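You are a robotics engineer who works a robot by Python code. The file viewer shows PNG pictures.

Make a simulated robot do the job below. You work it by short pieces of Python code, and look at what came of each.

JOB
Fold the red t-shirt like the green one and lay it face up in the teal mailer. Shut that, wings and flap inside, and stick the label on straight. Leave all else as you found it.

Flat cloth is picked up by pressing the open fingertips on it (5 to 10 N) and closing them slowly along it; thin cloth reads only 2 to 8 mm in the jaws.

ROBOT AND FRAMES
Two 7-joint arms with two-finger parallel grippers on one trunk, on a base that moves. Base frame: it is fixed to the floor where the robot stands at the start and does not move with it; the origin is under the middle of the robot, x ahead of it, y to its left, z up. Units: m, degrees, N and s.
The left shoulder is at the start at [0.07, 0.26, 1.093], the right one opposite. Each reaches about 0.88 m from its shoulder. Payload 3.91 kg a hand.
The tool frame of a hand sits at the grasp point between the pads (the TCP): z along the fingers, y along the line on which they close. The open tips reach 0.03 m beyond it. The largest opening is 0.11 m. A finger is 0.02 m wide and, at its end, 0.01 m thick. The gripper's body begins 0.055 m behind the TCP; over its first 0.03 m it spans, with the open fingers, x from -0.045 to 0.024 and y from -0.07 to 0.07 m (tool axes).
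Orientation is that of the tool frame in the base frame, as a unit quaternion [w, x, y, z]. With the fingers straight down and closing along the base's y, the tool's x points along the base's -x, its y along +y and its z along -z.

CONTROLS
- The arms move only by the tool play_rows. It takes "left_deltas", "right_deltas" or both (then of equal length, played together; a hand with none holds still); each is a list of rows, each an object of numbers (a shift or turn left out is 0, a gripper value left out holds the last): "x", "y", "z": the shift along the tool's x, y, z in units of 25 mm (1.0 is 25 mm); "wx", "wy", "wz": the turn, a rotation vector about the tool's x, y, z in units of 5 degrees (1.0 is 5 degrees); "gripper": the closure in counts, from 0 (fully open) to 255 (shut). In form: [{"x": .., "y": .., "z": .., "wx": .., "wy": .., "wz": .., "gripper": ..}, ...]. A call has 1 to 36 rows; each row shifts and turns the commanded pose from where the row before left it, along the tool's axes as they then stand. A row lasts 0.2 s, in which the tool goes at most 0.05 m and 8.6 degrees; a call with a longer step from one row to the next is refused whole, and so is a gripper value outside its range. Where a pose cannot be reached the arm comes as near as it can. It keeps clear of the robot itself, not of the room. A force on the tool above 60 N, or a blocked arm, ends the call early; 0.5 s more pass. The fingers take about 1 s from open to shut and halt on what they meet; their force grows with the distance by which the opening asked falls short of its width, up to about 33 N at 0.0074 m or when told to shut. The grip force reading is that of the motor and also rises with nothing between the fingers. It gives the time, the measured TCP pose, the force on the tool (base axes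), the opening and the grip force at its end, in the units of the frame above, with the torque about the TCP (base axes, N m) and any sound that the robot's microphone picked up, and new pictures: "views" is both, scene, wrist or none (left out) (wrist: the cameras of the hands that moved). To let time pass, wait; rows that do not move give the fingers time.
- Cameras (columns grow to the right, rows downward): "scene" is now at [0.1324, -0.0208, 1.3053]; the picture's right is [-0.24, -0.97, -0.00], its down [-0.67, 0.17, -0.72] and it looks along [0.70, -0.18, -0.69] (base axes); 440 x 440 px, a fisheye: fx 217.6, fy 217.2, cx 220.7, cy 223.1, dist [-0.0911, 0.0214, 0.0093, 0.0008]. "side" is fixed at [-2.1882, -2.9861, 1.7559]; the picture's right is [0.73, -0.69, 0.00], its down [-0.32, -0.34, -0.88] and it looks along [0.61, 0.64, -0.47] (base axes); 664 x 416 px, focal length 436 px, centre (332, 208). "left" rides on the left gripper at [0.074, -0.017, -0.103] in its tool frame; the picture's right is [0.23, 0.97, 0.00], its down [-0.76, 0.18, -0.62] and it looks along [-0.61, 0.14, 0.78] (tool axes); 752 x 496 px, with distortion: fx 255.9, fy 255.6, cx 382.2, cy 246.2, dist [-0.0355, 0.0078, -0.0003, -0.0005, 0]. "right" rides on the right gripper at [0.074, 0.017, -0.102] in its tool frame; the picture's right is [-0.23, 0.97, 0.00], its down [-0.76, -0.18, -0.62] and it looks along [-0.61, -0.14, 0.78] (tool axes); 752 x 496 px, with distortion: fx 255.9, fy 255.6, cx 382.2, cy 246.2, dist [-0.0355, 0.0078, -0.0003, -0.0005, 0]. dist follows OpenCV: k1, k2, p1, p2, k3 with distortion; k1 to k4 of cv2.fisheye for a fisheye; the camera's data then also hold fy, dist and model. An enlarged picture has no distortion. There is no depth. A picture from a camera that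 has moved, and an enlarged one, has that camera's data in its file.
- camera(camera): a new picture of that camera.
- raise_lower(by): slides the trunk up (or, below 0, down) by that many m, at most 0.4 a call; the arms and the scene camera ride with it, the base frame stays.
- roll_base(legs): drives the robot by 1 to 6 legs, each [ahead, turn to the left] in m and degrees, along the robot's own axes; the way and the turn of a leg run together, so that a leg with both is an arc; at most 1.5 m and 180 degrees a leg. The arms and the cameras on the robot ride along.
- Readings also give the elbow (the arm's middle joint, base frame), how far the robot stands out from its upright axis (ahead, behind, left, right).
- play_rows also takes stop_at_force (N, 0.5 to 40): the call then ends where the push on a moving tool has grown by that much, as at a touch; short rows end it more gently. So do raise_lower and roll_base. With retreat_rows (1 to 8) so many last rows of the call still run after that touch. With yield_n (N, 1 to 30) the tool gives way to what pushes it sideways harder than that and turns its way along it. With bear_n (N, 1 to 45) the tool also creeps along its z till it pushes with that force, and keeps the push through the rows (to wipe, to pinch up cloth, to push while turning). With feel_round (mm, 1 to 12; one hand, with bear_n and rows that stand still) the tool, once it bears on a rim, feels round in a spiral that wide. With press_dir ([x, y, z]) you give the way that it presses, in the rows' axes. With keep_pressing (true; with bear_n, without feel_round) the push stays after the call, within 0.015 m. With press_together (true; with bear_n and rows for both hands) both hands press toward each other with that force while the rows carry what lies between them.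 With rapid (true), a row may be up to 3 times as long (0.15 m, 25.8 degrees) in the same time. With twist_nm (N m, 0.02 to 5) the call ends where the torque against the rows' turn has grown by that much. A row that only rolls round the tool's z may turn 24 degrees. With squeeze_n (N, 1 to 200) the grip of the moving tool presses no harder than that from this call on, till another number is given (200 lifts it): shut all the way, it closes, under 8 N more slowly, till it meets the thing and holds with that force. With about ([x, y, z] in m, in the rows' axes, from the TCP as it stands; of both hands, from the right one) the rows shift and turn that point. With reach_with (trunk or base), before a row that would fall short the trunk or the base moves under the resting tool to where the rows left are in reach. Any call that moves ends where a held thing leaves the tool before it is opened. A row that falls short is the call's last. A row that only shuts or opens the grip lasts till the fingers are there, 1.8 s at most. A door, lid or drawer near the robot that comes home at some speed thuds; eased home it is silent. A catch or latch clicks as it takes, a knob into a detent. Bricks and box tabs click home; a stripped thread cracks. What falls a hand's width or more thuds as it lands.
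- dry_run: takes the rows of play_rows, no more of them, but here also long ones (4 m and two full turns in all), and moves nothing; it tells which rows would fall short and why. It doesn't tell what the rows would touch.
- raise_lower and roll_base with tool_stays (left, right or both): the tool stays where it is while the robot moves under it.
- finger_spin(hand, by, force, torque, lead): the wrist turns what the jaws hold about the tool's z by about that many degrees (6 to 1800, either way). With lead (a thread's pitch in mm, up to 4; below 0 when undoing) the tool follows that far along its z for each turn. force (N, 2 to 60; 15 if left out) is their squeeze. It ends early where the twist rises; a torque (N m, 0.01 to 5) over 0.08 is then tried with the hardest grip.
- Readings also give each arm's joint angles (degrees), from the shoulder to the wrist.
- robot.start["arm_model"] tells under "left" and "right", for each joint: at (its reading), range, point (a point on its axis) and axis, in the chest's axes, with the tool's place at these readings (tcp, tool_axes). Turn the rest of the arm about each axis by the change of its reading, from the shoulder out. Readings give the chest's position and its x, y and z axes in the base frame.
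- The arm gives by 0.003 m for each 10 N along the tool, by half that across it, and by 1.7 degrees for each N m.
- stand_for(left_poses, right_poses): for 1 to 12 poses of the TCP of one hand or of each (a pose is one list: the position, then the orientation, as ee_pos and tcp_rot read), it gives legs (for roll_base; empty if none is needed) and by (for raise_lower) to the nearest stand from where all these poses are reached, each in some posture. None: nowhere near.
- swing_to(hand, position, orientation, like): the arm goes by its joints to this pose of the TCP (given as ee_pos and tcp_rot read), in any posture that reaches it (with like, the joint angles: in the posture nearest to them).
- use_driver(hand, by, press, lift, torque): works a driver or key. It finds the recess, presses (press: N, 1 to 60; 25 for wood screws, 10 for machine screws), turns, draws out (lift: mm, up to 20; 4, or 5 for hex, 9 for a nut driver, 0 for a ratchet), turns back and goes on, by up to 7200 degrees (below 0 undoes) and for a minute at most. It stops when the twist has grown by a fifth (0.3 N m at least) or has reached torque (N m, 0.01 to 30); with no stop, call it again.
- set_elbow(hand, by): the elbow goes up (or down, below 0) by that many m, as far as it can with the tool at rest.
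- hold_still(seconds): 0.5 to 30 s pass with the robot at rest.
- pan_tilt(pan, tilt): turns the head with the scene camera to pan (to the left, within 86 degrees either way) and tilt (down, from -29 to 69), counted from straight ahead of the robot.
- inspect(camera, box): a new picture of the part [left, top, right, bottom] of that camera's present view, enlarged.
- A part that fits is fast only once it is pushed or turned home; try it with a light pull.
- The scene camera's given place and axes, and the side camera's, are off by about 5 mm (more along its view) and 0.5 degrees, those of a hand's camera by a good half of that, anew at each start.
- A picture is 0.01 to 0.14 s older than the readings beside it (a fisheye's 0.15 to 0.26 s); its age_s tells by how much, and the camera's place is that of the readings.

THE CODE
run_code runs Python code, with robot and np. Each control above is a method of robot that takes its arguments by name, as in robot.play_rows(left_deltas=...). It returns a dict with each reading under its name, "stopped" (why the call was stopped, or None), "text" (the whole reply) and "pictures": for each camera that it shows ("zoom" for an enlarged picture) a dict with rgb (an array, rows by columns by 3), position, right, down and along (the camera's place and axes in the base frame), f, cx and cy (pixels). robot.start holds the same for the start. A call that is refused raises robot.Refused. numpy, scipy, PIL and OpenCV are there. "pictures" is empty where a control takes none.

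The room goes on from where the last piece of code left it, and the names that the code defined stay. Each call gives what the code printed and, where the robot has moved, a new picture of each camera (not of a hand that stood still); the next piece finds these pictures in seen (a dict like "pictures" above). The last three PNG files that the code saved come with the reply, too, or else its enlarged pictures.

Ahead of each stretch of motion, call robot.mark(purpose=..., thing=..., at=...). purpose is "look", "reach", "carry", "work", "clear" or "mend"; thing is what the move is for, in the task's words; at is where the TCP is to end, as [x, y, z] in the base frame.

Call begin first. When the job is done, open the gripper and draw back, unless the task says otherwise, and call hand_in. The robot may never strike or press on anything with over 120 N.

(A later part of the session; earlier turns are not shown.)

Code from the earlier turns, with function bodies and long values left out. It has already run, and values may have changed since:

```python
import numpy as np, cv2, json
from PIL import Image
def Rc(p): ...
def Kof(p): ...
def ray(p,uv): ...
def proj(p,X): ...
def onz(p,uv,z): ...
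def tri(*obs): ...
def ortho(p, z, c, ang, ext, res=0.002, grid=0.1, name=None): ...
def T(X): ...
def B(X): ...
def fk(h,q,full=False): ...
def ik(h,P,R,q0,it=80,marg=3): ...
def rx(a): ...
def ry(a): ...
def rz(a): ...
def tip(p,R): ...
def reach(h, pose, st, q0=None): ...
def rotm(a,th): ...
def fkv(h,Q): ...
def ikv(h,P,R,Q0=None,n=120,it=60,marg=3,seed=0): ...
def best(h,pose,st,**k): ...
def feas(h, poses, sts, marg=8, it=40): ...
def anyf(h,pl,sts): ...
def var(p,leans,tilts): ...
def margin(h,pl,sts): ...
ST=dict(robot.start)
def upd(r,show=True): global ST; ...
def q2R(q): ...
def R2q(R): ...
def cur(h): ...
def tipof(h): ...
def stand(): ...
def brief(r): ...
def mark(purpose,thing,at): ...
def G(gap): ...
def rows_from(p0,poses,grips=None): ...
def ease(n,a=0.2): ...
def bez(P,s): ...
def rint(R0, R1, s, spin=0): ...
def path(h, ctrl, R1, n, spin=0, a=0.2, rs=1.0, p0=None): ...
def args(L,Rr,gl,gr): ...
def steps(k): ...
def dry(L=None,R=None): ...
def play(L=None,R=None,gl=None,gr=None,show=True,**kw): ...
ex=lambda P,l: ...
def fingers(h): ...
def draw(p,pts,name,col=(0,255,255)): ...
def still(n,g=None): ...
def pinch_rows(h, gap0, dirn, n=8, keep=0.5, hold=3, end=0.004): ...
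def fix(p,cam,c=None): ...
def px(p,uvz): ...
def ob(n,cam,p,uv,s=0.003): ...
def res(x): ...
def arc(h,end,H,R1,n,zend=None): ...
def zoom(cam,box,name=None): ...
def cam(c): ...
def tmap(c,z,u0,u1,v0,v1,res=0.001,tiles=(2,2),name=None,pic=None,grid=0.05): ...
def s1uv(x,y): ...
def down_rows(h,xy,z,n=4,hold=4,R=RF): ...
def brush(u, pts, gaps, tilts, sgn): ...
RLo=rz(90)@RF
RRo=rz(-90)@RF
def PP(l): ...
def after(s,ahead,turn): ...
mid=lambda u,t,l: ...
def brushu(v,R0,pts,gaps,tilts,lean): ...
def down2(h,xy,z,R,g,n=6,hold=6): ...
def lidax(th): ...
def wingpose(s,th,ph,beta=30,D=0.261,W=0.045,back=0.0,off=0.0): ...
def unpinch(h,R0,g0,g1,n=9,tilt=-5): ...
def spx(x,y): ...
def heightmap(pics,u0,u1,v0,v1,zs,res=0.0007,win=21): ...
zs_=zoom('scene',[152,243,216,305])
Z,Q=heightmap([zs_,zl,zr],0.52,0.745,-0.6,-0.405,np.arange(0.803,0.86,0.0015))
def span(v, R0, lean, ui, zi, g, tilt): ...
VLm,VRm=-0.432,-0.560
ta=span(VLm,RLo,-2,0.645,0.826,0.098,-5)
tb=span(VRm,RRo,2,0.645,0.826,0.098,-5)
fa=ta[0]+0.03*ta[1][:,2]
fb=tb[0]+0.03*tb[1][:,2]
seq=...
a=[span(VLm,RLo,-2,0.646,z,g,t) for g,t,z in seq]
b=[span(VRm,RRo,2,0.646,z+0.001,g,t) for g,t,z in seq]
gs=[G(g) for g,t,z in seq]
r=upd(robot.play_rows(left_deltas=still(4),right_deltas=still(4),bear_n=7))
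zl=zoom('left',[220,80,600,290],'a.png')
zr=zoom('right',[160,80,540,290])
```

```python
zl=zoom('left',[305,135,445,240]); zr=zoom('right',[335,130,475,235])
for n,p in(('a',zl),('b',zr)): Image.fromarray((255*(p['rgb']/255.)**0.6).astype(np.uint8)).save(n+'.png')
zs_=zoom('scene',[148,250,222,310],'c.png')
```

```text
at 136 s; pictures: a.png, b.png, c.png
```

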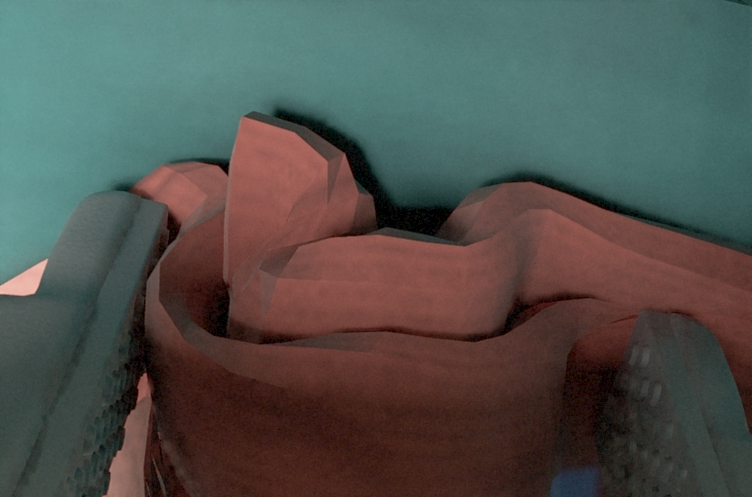

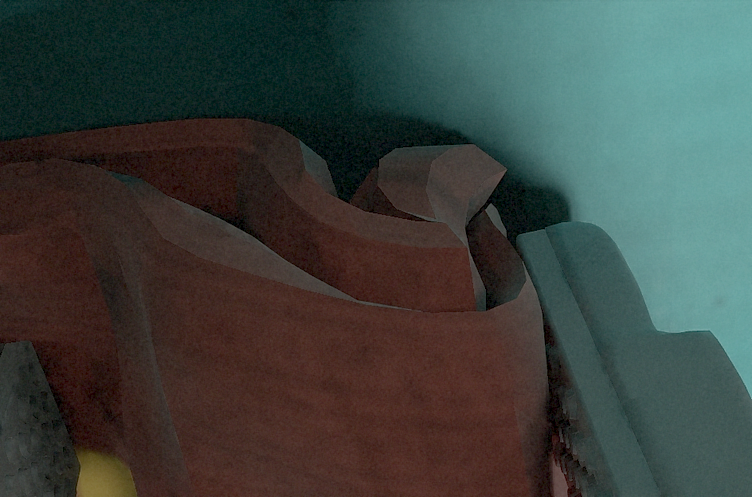

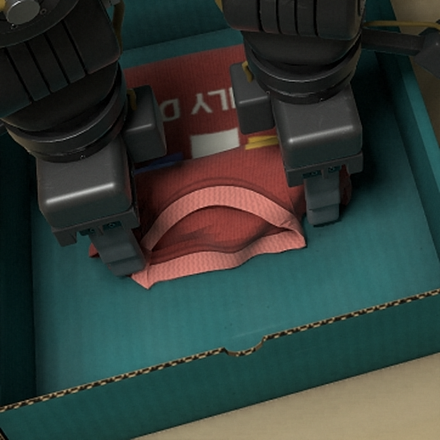

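```python
for z in(0.805,0.812,0.82):
    print(z,'L corner',T(onz(zl,[(243,116),(343,153),(374,225),(226,280)],z)).round(3).tolist(),'R corner',T(onz(zr,[(507,168),(473,144),(378,160)],z)).round(3).tolist())
for z in(0.82,0.83,0.84):
    print(z,'L crest',T(onz(zl,[(265,265),(380,232)],z)).round(3).tolist(),'upper',T(onz(zl,[(230,345),(400,335)],z)).round(3).tolist(),'R crest',T(onz(zr,[(462,232),(380,222)],z)).round(3).tolist(),'upper',T(onz(zr,[(470,312),(360,302)],z)).round(3).tolist())
print(T(tri((zl,(243,116)),(zs_,(89,250)))[0]),tri((zl,(243,116)),(zs_,(89,250)))[1])
```

```text
0.805 L corner [[0.593, -0.412, 0.805], [0.605, -0.414, 0.805], [0.611, -0.422, 0.805], [0.594, -0.434, 0.805]] R corner [[0.585, -0.576, 0.805], [0.588, -0.579, 0.805], [0.6, -0.58, 0.805]]
0.812 L corner [[0.593, -0.409, 0.812], [0.605, -0.411, 0.812], [0.61, -0.419, 0.812], [0.594, -0.43, 0.812]] R corner [[0.585, -0.579, 0.812], [0.589, -0.582, 0.812], [0.599, -0.583, 0.812]]
0.82 L corner [[0.593, -0.405, 0.82], [0.604, -0.407, 0.82], [0.609, -0.415, 0.82], [0.594, -0.425, 0.82]] R corner [[0.586, -0.582, 0.82], [0.589, -0.586, 0.82], [0.599, -0.586, 0.82]]
0.82 L crest [[0.598, -0.422, 0.82], [0.61, -0.415, 0.82]] upper [[0.595, -0.434, 0.82], [0.615, -0.428, 0.82]] R crest [[0.591, -0.576, 0.82], [0.6, -0.579, 0.82]] upper [[0.592, -0.566, 0.82], [0.604, -0.57, 0.82]]
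0.83 L crest [[0.597, -0.417, 0.83], [0.609, -0.41, 0.83]] upper [[0.595, -0.427, 0.83], [0.614, -0.422, 0.83]] R crest [[0.591, -0.581, 0.83], [0.599, -0.584, 0.83]] upper [[0.592, -0.572, 0.83], [0.603, -0.576, 0.83]]
0.84 L crest [[0.597, -0.411, 0.84], [0.607, -0.405, 0.84]] upper [[0.595, -0.421, 0.84], [0.612, -0.416, 0.84]] R crest [[0.591, -0.586, 0.84], [0.599, -0.589, 0.84]] upper [[0.592, -0.578, 0.84], [0.602, -0.581, 0.84]]
[ 0.594  -0.4074  0.8181] [0.0016, 0.0016]
at 136 s; pictures: none, as the robot has not moved
```

```python
def shift(h,d,n):
    p,R=cur(h); return [(p+np.array(d)*s,R) for s in ease(n,0.2)]
a=shift('left',(-0.025,0,0),5); b=shift('right',(-0.025,0,0),5)
r=play(a,b,bear_n=4,show=False)
mark('mend','red t-shirt: take it by the fold end',(0.678,-0.434,0.84))
pl_,pr_=tipof('left'),tipof('right')
a=path('left',[pl_+[0,0,0.075],(0.64,-0.434,0.885),(0.678,-0.434,0.875),(0.678,-0.434,0.852)],RLo,10); b=path('right',[pr_+[0,0,0.075],(0.64,-0.574,0.885),(0.678,-0.574,0.875),(0.678,-0.574,0.852)],RRo,10)
gs=[None]*4+[G(0.046)]*6
r=play(a,b,gl=gs,gr=gs)
zl=zoom('left',[180,90,520,290],'a.png'); zr=zoom('right',[240,90,580,290]); Image.fromarray((255*(zr['rgb']/255.)**0.6).astype(np.uint8)).save('b.png')
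m=tmap('scene',0.82,0.46,0.8,-0.67,-0.33,res=0.0005,name='c.png',tiles=(2,2),grid=0.02)
```

```text
t 140.3 stopped: None | stand [ 0.049 -0.502 -1.928  1.287]
  left tip [ 0.677  -0.4344  0.8497] z [-0. -0. -1.] x [ 0.  1. -0.] F [-0.5 -0.5 -0.1] gap 0.0459 gf 0.1 q [86, -4, -125, 49, -60, 19, 60]
  right tip [ 0.6771 -0.5747  0.8502] z [-0.01  0.   -1.  ] x [ 0. -1. -0.] F [-0.2  0.4  0.3] gap 0.0462 gf 0.1 q [84, -11, -128, 38, -61, 24, 55]
at 140 s; pictures: scene, right, left, side, a.png, b.png, c.png
```

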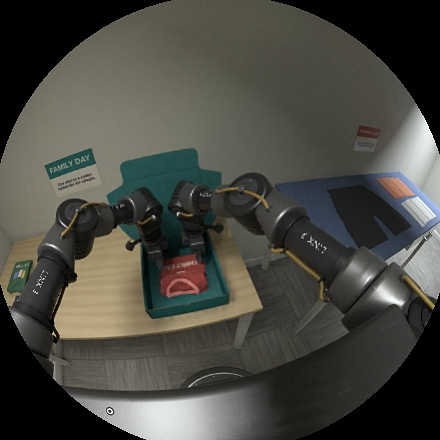

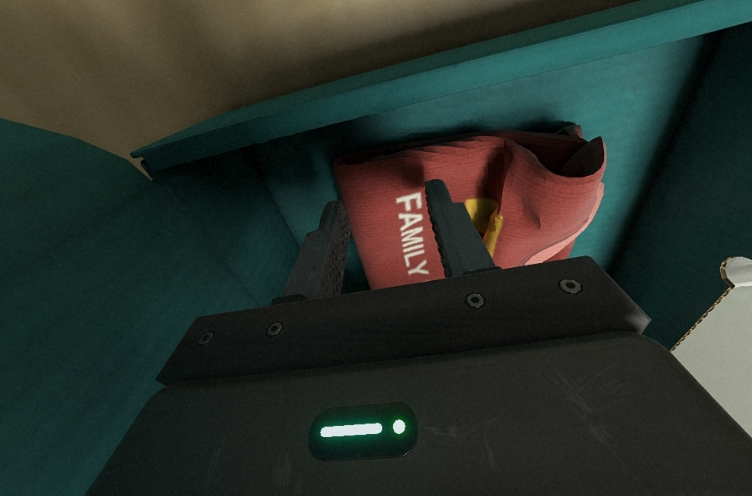

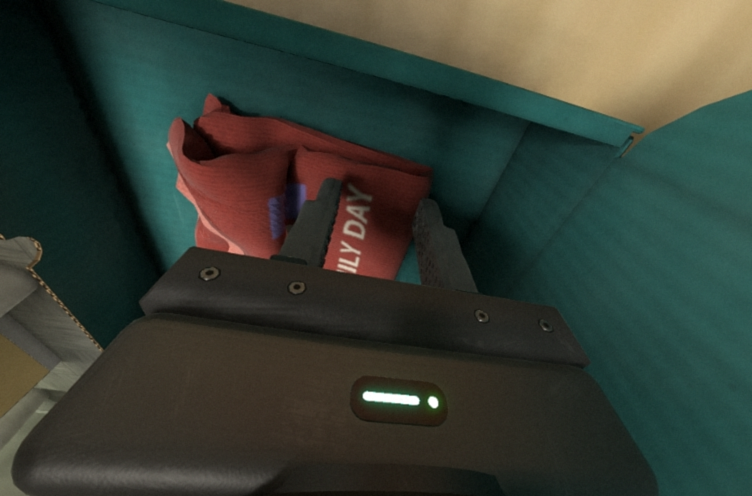

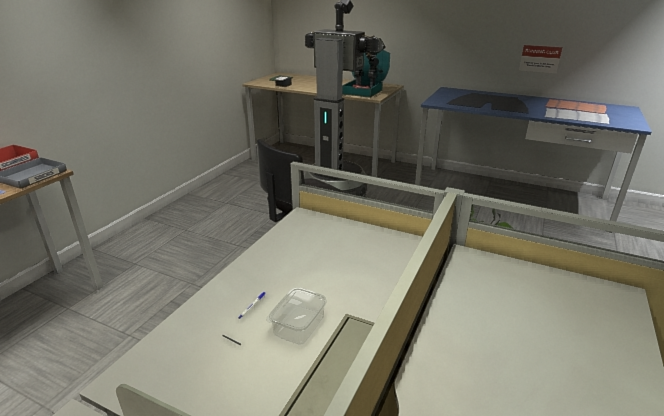

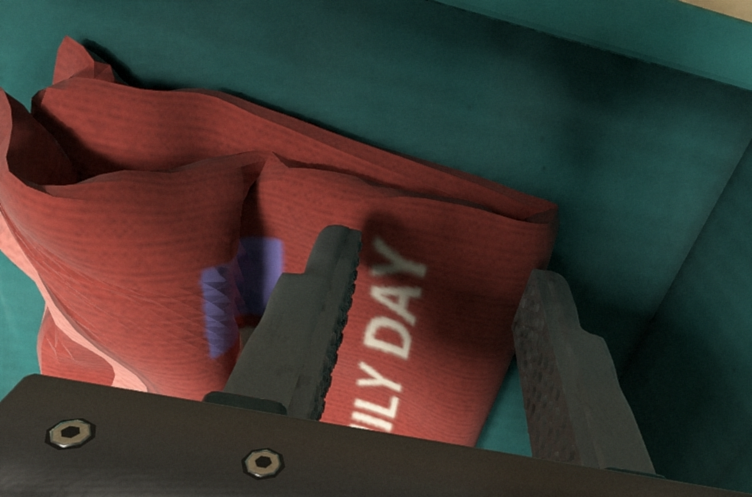

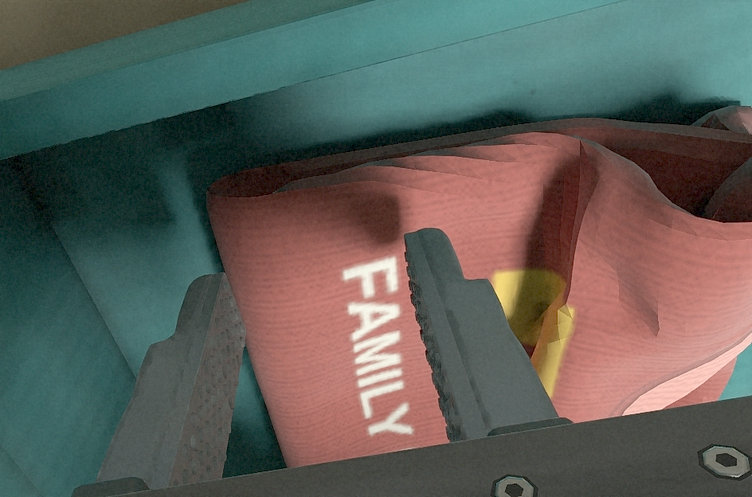

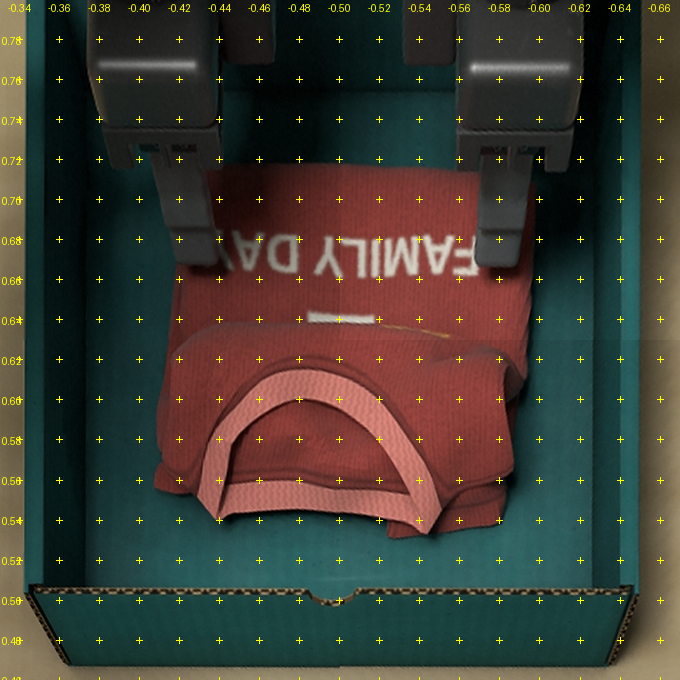

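```python
def down3(h,xy,z,R,n=4,hold=6):
    t=tipof(h); P=path(h,[(xy[0],xy[1],t[2]-0.008),(xy[0],xy[1],z)],R,n,a=0,rs=0.6)
    return rows_from(cur(h),P)+still(hold)
a=down3('left',(0.674,-0.436),0.826,RLo)+pinch_rows('left',0.046,(-1,0,0),n=8,end=0.007)
b=down3('right',(0.672,-0.574),0.826,RRo)+pinch_rows('right',0.046,(-1,0,0),n=8,end=0.007)
r=upd(robot.play_rows(left_deltas=a,right_deltas=b,bear_n=9))
if min(ST['left_finger_gap'],ST['right_finger_gap'])>0.004:
    pl_,pr_=tipof('left'),tipof('right'); c0=(pl_+pr_)/2; hw=np.linalg.norm(pl_-pr_)/2+0.001
    s=ease(14); C=bez([c0,c0+[-0.005,0,0.06],(0.60,-0.501,0.96),(0.565,-0.501,1.015)],s)
    a=[tip(c+[0,hw,0],RLo) for c in C]; b=[tip(c-[0,hw,0],RRo) for c in C]
    r=play(a,b)
    zoom('side',[335,55,395,103],'c.png'); zoom('left',[280,110,480,260],'a.png'); zoom('right',[280,110,480,260],'b.png')
```

```text
t 144.7 stopped: None | stand [ 0.048 -0.502 -1.928  1.287]
  left tip [ 0.6564 -0.4367  0.8119] z [ 0. -0. -1.] x [ 0.  1. -0.] F [ 2.7 -1.6  8.9] gap 0.0081 gf 17.4 q [82, -2, -124, 52, -58, 13, 62]
  right tip [ 0.6537 -0.573   0.8121] z [ 0.  0. -1.] x [-0. -1. -0.] F [2.8 0.8 9. ] gap 0.0081 gf 16.7 q [81, -8, -124, 44, -59, 16, 58]
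t 148.1 stopped: None | stand [ 0.049 -0.502 -1.928  1.288]
  left tip [ 0.5654 -0.4315  1.0107] z [-0.01  0.   -1.  ] x [-0.01  1.    0.  ] F [-0.2 -1.   0. ] gap 0.0081 gf 17.1 q [105, 11, -111, 98, -70, 13, 89]
  right tip [ 0.5648 -0.571   1.0112] z [-0.01 -0.   -1.  ] x [ 0.01 -1.    0.  ] F [ 0.2  1.2 -0.6] gap 0.0078 gf 16.0 q [106, 5, -112, 93, -68, 15, 85]
at 149 s; pictures: scene, right, left, side, c.png, a.png, b.png
```

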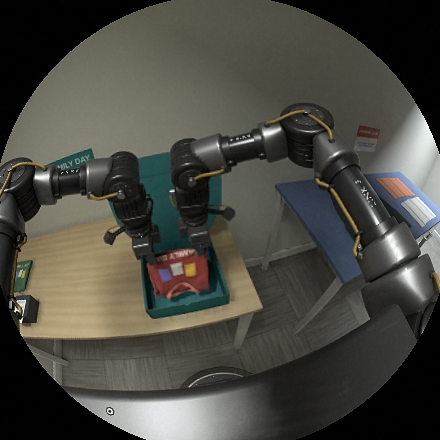

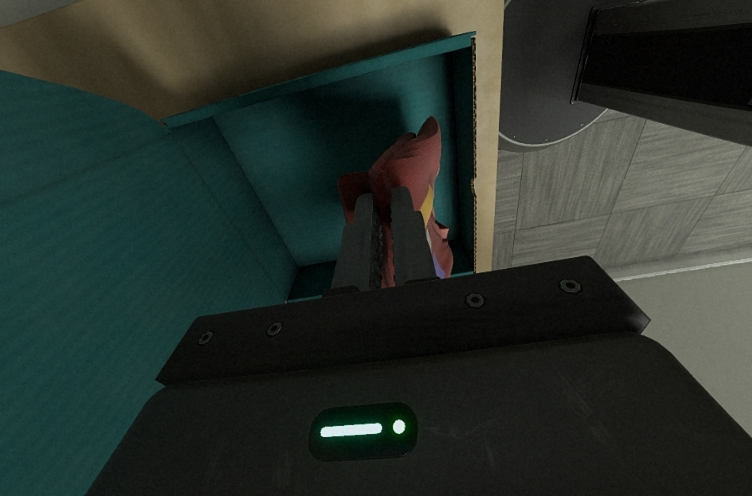

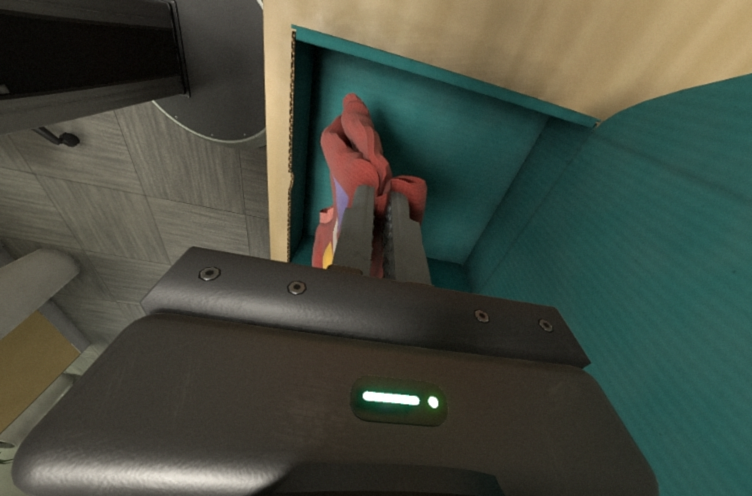

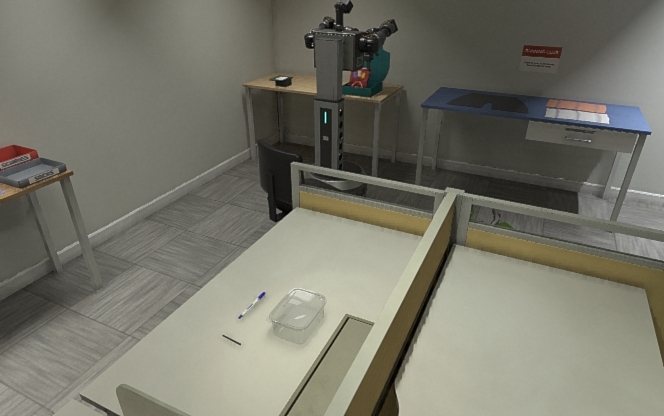

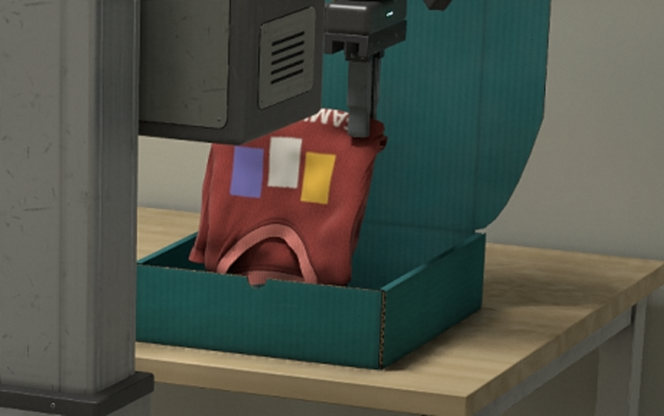

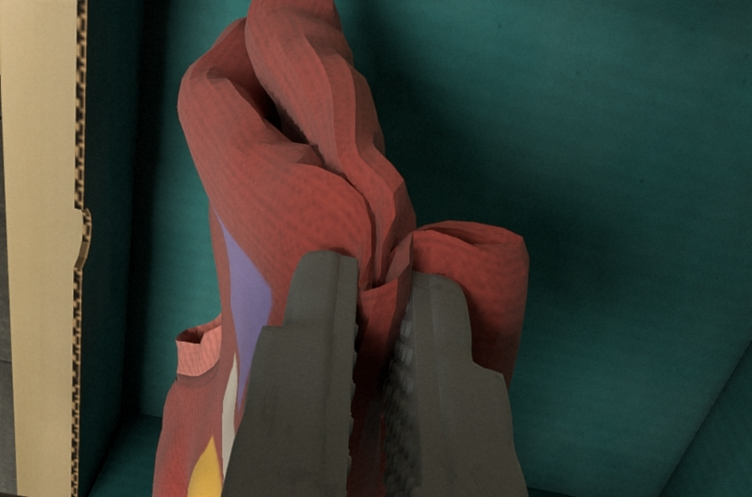

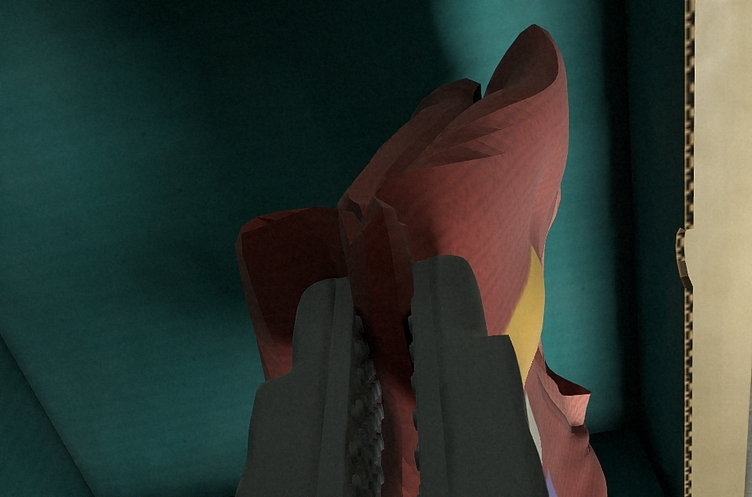

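```python
pl_,pr_=tipof('left'),tipof('right'); c0=(pl_+pr_)/2; hw=0.0695
pts=[(0.558,1.008),(0.548,1.002),(0.539,0.993),(0.533,0.982),(0.532,0.971),(0.537,0.961),(0.548,0.951),(0.562,0.940),(0.577,0.927),(0.592,0.913),(0.607,0.899),(0.621,0.884),(0.634,0.869),(0.646,0.855),(0.656,0.842),(0.663,0.832),(0.666,0.826)]
a=[tip((u,-0.500+hw,z),RLo) for u,z in pts]; b=[tip((u,-0.500-hw,z),RRo) for u,z in pts]
mark('mend','red t-shirt: lay it flat in the teal mailer',(0.666,-0.43,0.856))
r=play(a,b)
zl=zoom('left',[130,70,480,290],'a.png'); zr=zoom('right',[290,70,640,290]); Image.fromarray((255*(zr['rgb']/255.)**0.6).astype(np.uint8)).save('b.png')
m=tmap('scene',0.82,0.46,0.8,-0.67,-0.33,res=0.0005,name='c.png',tiles=(2,2),grid=0.02)
```

```text
t 153.3 stopped: None | stand [ 0.049 -0.502 -1.928  1.287]
  left tip [ 0.6647 -0.4309  0.8264] z [-0.  0. -1.] x [0. 1. 0.] F [-0.4 -0.6  0.1] gap 0.0081 gf 17.1 q [84, -2, -126, 52, -58, 16, 63]
  right tip [ 0.6656 -0.5699  0.8267] z [-0. -0. -1.] x [-0. -1.  0.] F [-0.2  0.3  0.3] gap 0.0078 gf 15.9 q [82, -10, -127, 40, -60, 20, 57]
at 154 s; pictures: scene, right, left, side, a.png, b.png, c.png
```

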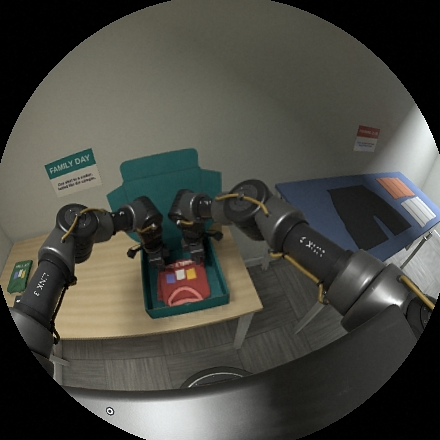

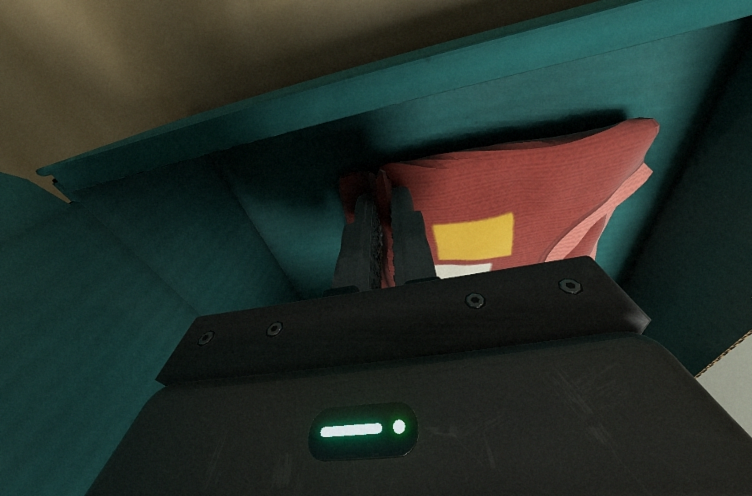

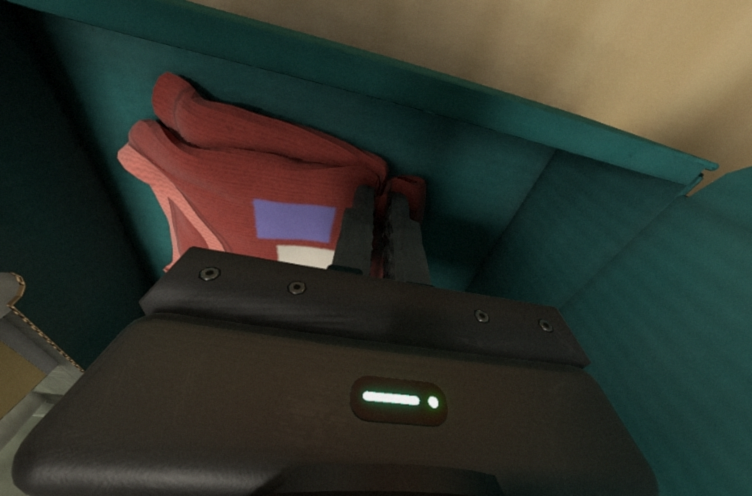

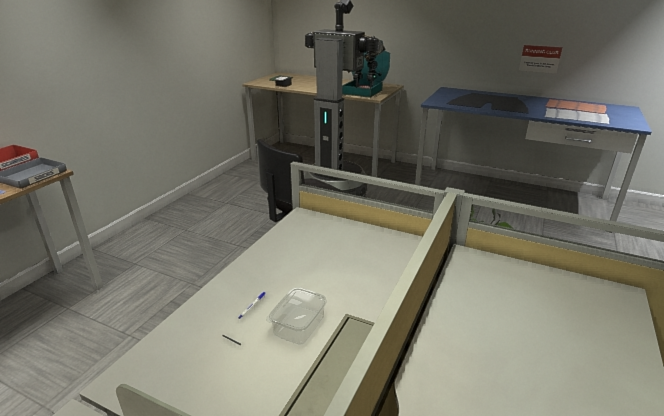

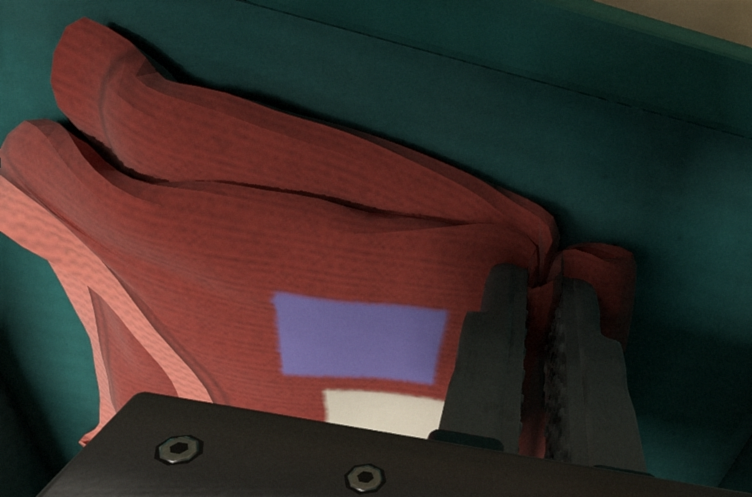

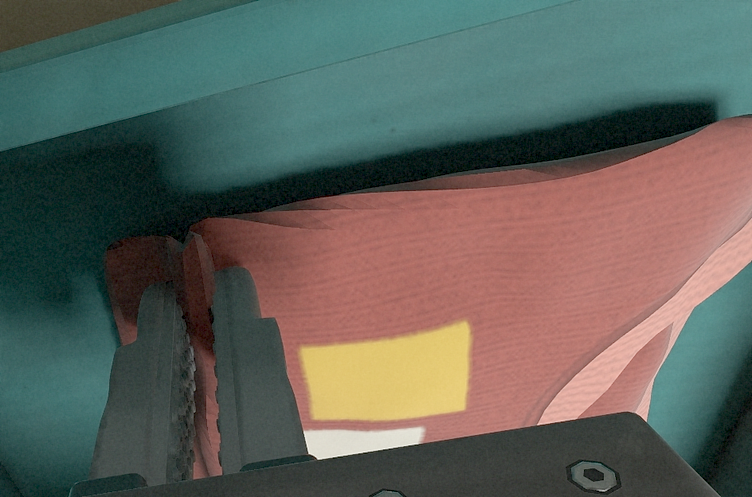

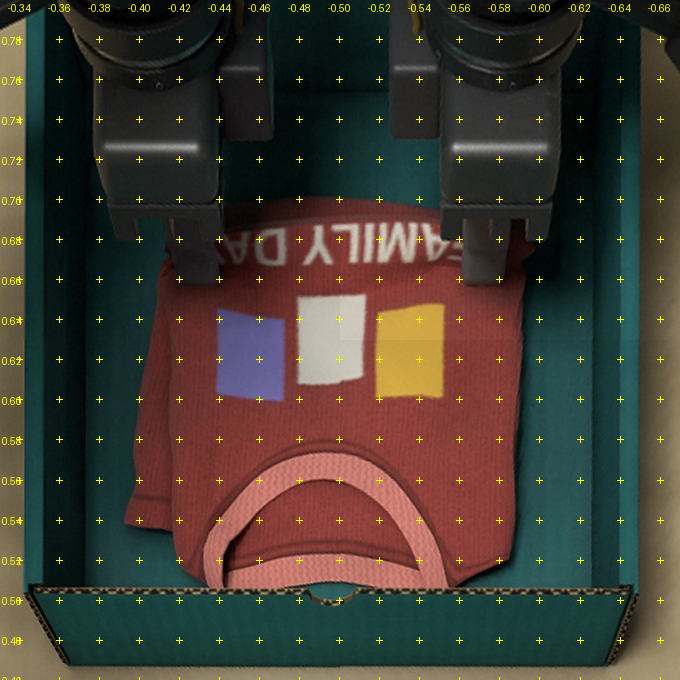

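```python
def unpinch2(h,R0,u,g0,g1,n=8):
    t=tipof(h); gaps=np.linspace(g0,g1,n+1)[1:]; R=ry(-2)@R0
    P=[tip((t[0]+0.6*(u-t[0]),t[1],0.823),R),tip((u,t[1],0.819),R),tip((u,t[1],0.816),R),tip((u,t[1],0.8155),R)]
    P+=[tip((u+(g-g0)/2,t[1],0.8155),R) for g in gaps]; P+=[P[-1]]*2
    return P,[None]*4+[G(g) for g in gaps]+[G(g1)]*2
a,ga=unpinch2('left',RLo,0.673,0.008,0.047); b,gb=unpinch2('right',RRo,0.673,0.008,0.047)
mark('clear','red t-shirt, fold end',(0.692,-0.431,0.845))
r=play(a,b,gl=ga,gr=gb,bear_n=5)
pl_,pr_=tipof('left'),tipof('right')
a=path('left',[pl_+[-0.002,0,0.05],pl_+[-0.02,0.0,0.09],pl_+[-0.07,0.05,0.11]],RLo,8); b=path('right',[pr_+[-0.002,0,0.05],pr_+[-0.02,0.0,0.09],pr_+[-0.07,-0.05,0.11]],RRo,8)
r=play(a,b)
m=tmap('scene',0.82,0.46,0.8,-0.67,-0.33,res=0.0005,name='a.png',tiles=(2,2),grid=0.02)
zl=zoom('left',[220,110,500,295],'b.png'); zr=zoom('right',[260,110,540,295]); Image.fromarray((255*(zr['rgb']/255.)**0.6).astype(np.uint8)).save('c.png')
```

```text
t 156.9 stopped: None | stand [ 0.048 -0.502 -1.928  1.287]
  left tip [ 0.6917 -0.431   0.8127] z [ 0.03 -0.   -1.  ] x [ 0.  1. -0.] F [-1.9 -0.8  3.3] gap 0.0468 gf 0.5 q [81, -7, -130, 39, -56, 21, 58]
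  right tip [ 0.6914 -0.57    0.8127] z [ 0.03  0.   -1.  ] x [-0. -1. -0.] F [-1.3  0.5  3.7] gap 0.0468 gf 0.5 q [77, -18, -140, 22, -55, 34, 55]
t 159.1 stopped: None | stand [ 0.049 -0.502 -1.928  1.283]
  left tip [ 0.6225 -0.3808  0.9206] z [ 0.01 -0.01 -1.  ] x [-0.    1.   -0.01] F [-0.1 -0.5  0.1] gap 0.0468 gf 0.2 q [96, 14, -116, 84, -66, 8, 72]
  right tip [ 0.6224 -0.6195  0.9209] z [ 0.01 -0.   -1.  ] x [-0. -1.  0.] F [0.1 0.4 0.4] gap 0.0465 gf 0.0 q [93, 8, -111, 76, -70, 7, 67]
at 159 s; pictures: scene, right, left, side, a.png, b.png, c.png
```

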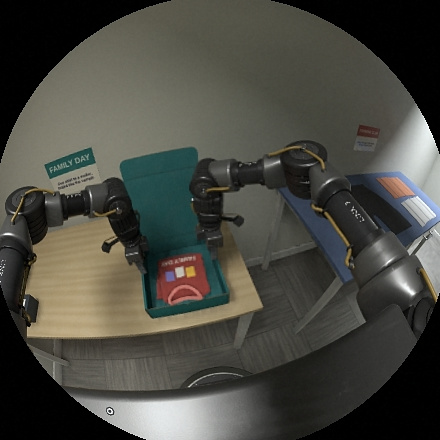

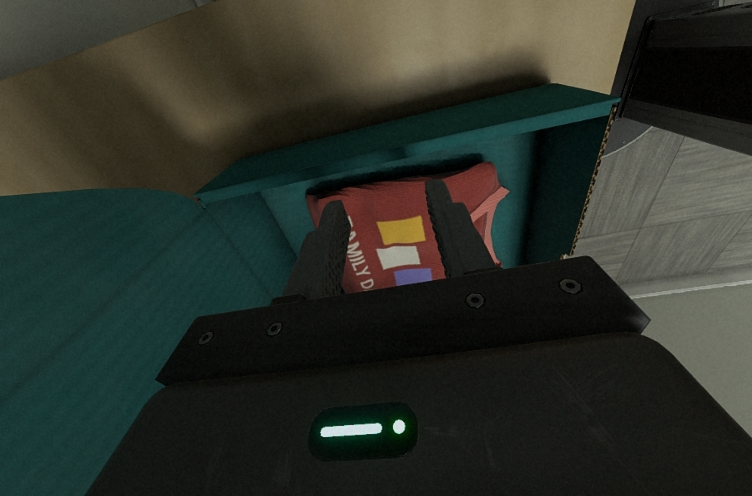

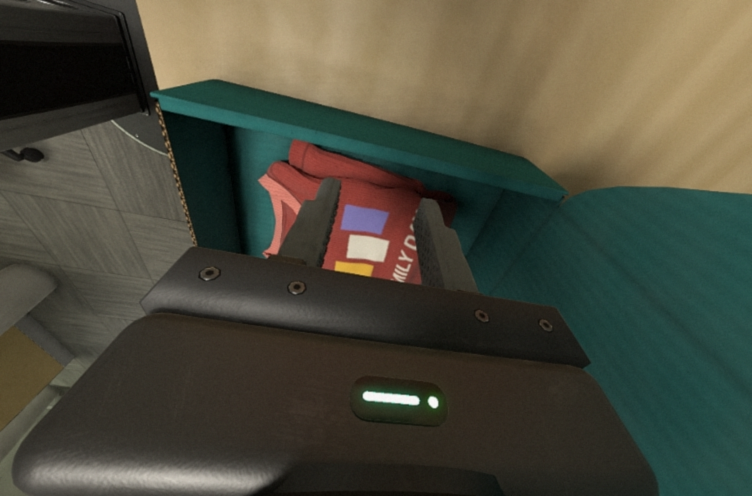

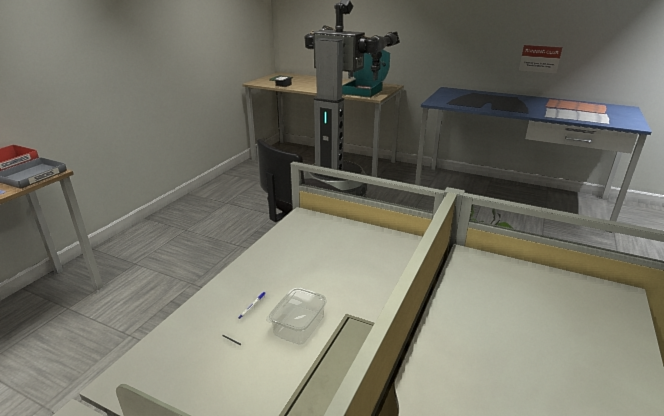

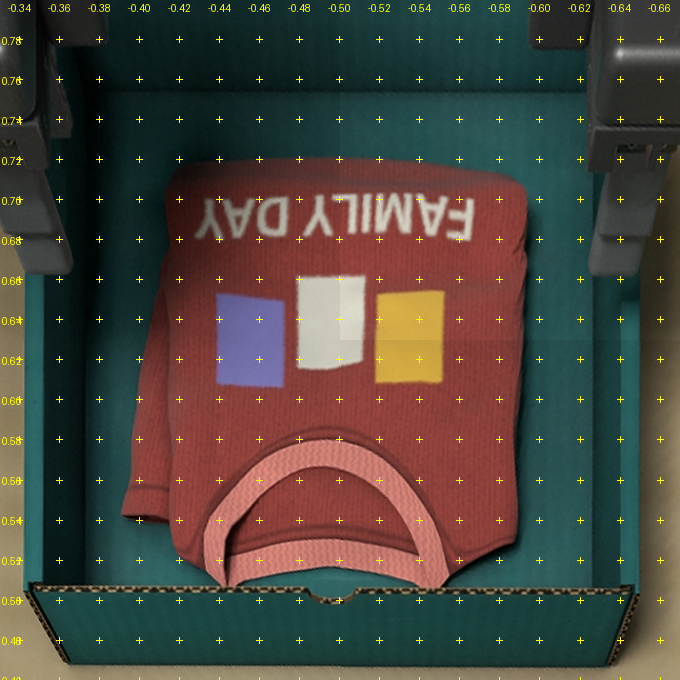

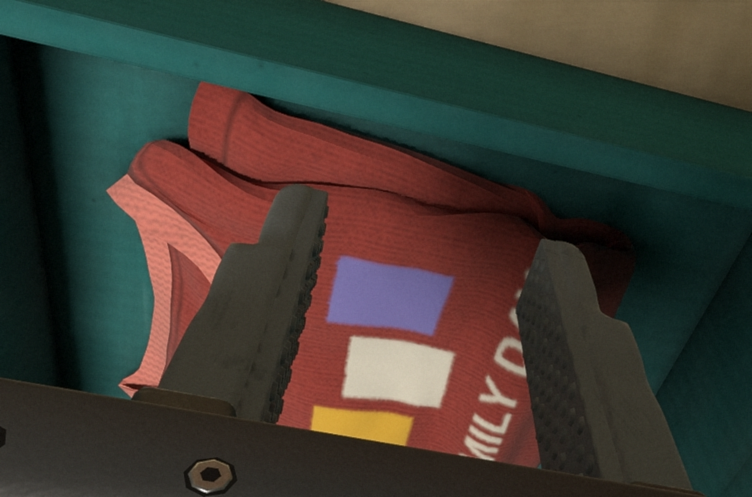

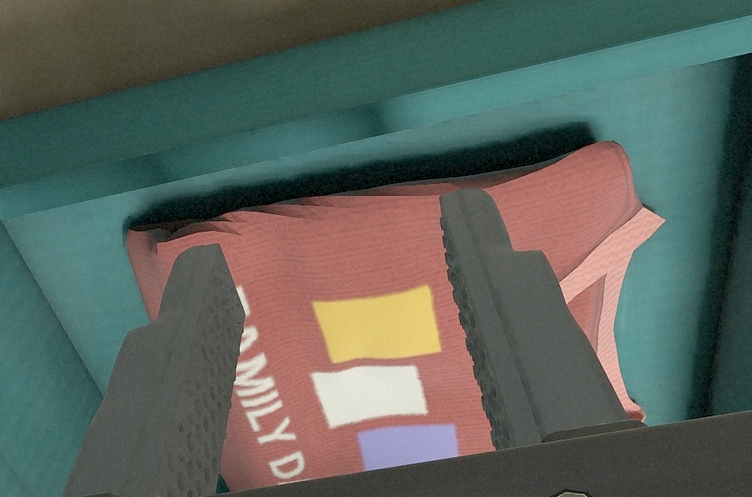

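```python
print('hem L',T(tri((zl,(199,82)),(cam('scene'),px(cam('scene'),(0.8-515.5*0.0005,-0.33-121.5*0.0005,0.82))))[0]))
for n,(x,y),ob_ in (('blue near-left',(217,384),(zl,(338,257))),('yellow near-right',(443,381),(zr,(431,285))),('shoulder R',(517,543),(zr,(612,141))),('neck R',(440,592),(zr,(666,220))),('neck L',(228,592),(zl,(107,190)))):
    sc=cam('scene'); X,e=tri(ob_,(sc,spx(x,y))); print(n,T(X),e)
mark('mend','red t-shirt: square the top half on the lower half',(0.536,-0.428,0.84))
a=path('left',[(0.56,-0.42,0.925),(0.536,-0.428,0.90),(0.536,-0.428,0.842)],RLo,8); b=path('right',[(0.56,-0.585,0.925),(0.538,-0.574,0.90),(0.538,-0.574,0.842)],RRo,8)
r=play(a,b,gl=G(0.028),gr=G(0.028))
m=tmap('left',0.81,0.47,0.62,-0.5,-0.37,res=0.0003,name='a.png',tiles=(1,1),grid=0.01)
m=tmap('right',0.81,0.47,0.62,-0.63,-0.5,res=0.0003,name='b.png',tiles=(1,1),grid=0.01)
p=zoom('right',[300,110,480,240]); Image.fromarray((255*(p['rgb']/255.)**0.5).astype(np.uint8)).save('c.png')
```

```text
hem L [ 0.544  -0.3906  0.8173]
blue near-left [ 0.6007 -0.4401  0.831 ] [0.0001, 0.0001]
yellow near-right [ 0.6    -0.5513  0.8343] [0.0001, 0.0001]
shoulder R [ 0.5291 -0.5879  0.8197] [0.0011, 0.0011]
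neck R [ 0.5067 -0.5496  0.8154] [0.0011, 0.0011]
neck L [ 0.5084 -0.4431  0.8104] [0.0, 0.0]
t 161.4 stopped: None | stand [ 0.049 -0.502 -1.928  1.286]
  left tip [ 0.5353 -0.4277  0.8421] z [ 0.    0.01 -1.  ] x [-0.    1.    0.01] F [-0.1 -0.2  0.2] gap 0.0279 gf 0.0 q [86, 9, -115, 93, -65, -6, 85]
  right tip [ 0.5374 -0.5743  0.8423] z [ 0.  0. -1.] x [-0. -1. -0.] F [ 0.5  0.2 -0.1] gap 0.0276 gf 0.1 q [85, 5, -114, 88, -65, -4, 81]
at 161 s; pictures: scene, right, left, side, a.png, b.png, c.png
```

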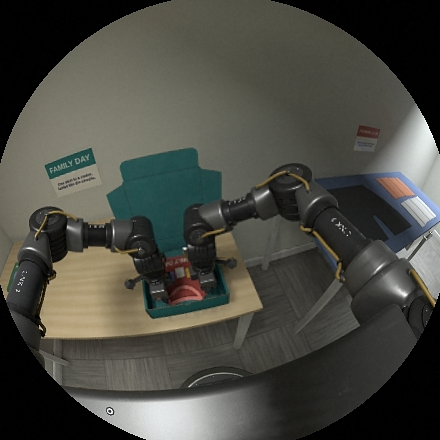

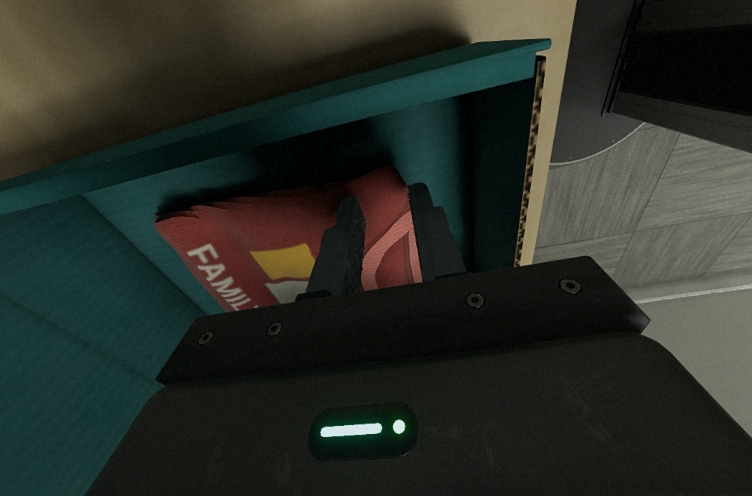

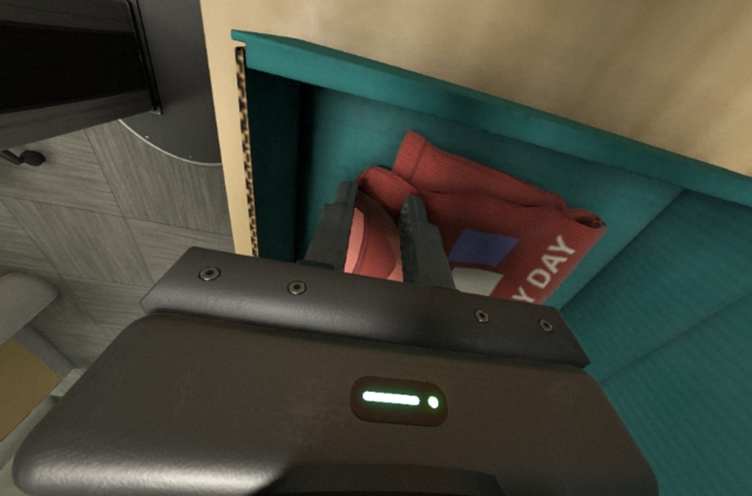

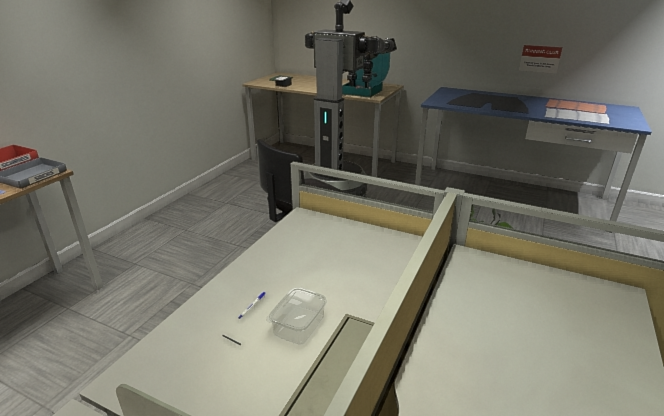

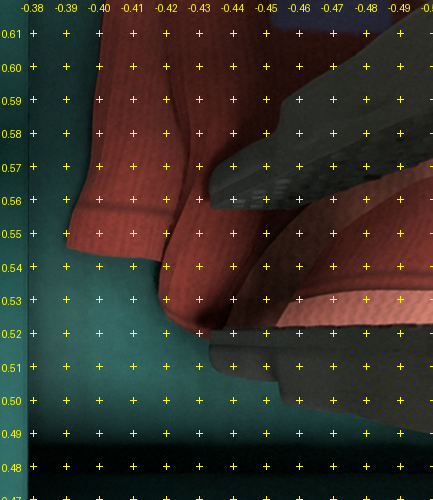

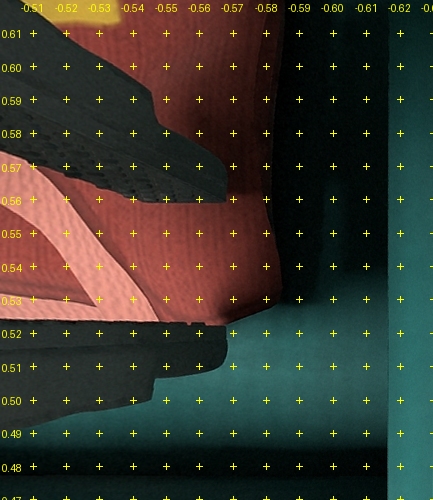

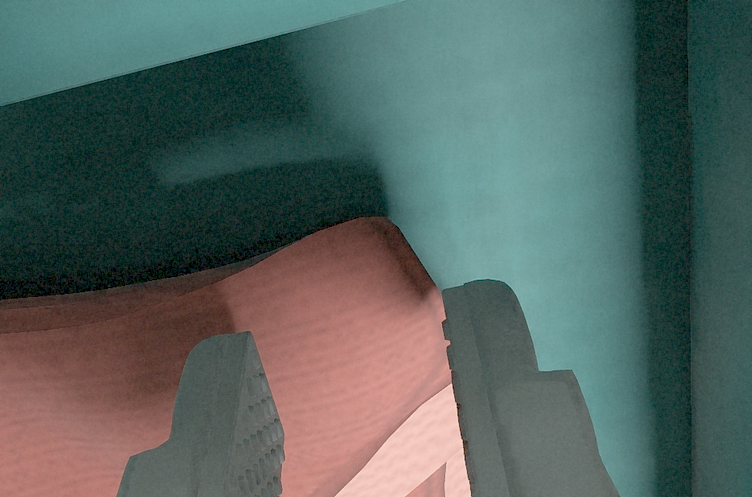

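```python
a=down3('left',(0.532,-0.430),0.820,ry(-7)@RLo)+pinch_rows('left',0.0279,(1,0,0),n=5,end=0.005)
b=down3('right',(0.539,-0.573),0.817,ry(-3)@RRo)+pinch_rows('right',0.0276,(1,0,0),n=5,end=0.005)
r=upd(robot.play_rows(left_deltas=a,right_deltas=b,bear_n=7))
if min(ST['left_finger_gap'],ST['right_finger_gap'])>0.0018:
    pl_,pr_=tipof('left'),tipof('right')
    a=path('left',[pl_+[0.003,0,0.03],pl_+[0.02,0.002,0.055],pl_+[0.032,0.021,0.056]],rz(-6)@ry(-5)@RLo,7,a=0.15)
    b=path('right',[pr_+[0.003,0,0.03],pr_+[0.016,0.002,0.058],pr_+[0.018,0.021,0.06]],rz(-6)@ry(-5)@RRo,7,a=0.15)
    r=play(a,b)
    zl=zoom('left',[280,80,620,290],'a.png'); p=zoom('right',[140,80,480,290]); Image.fromarray((255*(p['rgb']/255.)**0.5).astype(np.uint8)).save('b.png'); zoom('scene',[145,250,228,318],'c.png')
```

```text
t 165.1 stopped: None | stand [ 0.047 -0.502 -1.928  1.286]
  left tip [ 0.5429 -0.4302  0.8104] z [ 0.11  0.   -0.99] x [-0.  1.  0.] F [-2.  -0.6  7.1] gap 0.0027 gf 17.4 q [82, 9, -117, 92, -61, -16, 85]
  right tip [ 0.5492 -0.5727  0.8095] z [ 0.05 -0.   -1.  ] x [ 0.01 -1.    0.  ] F [-1.6  0.4  6. ] gap 0.0021 gf 9.4 q [81, 3, -116, 82, -62, -8, 77]
t 167.1 stopped: None | stand [ 0.049 -0.502 -1.928  1.286]
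  left tip [ 0.5765 -0.4091  0.8641] z [ 0.09 -0.01 -1.  ] x [0.11 0.99 0.  ] F [-0.4 -0.7  0.1] gap 0.0024 gf 16.2 q [88, 13, -115, 92, -64, -8, 75]
  right tip [ 0.5686 -0.5525  0.8671] z [ 0.09 -0.01 -1.  ] x [-0.11 -0.99  0.  ] F [-0.1  0.4  0. ] gap 0.0021 gf 9.4 q [86, 2, -111, 84, -68, -7, 87]
at 167 s; pictures: scene, right, left, side, a.png, b.png, c.png
```

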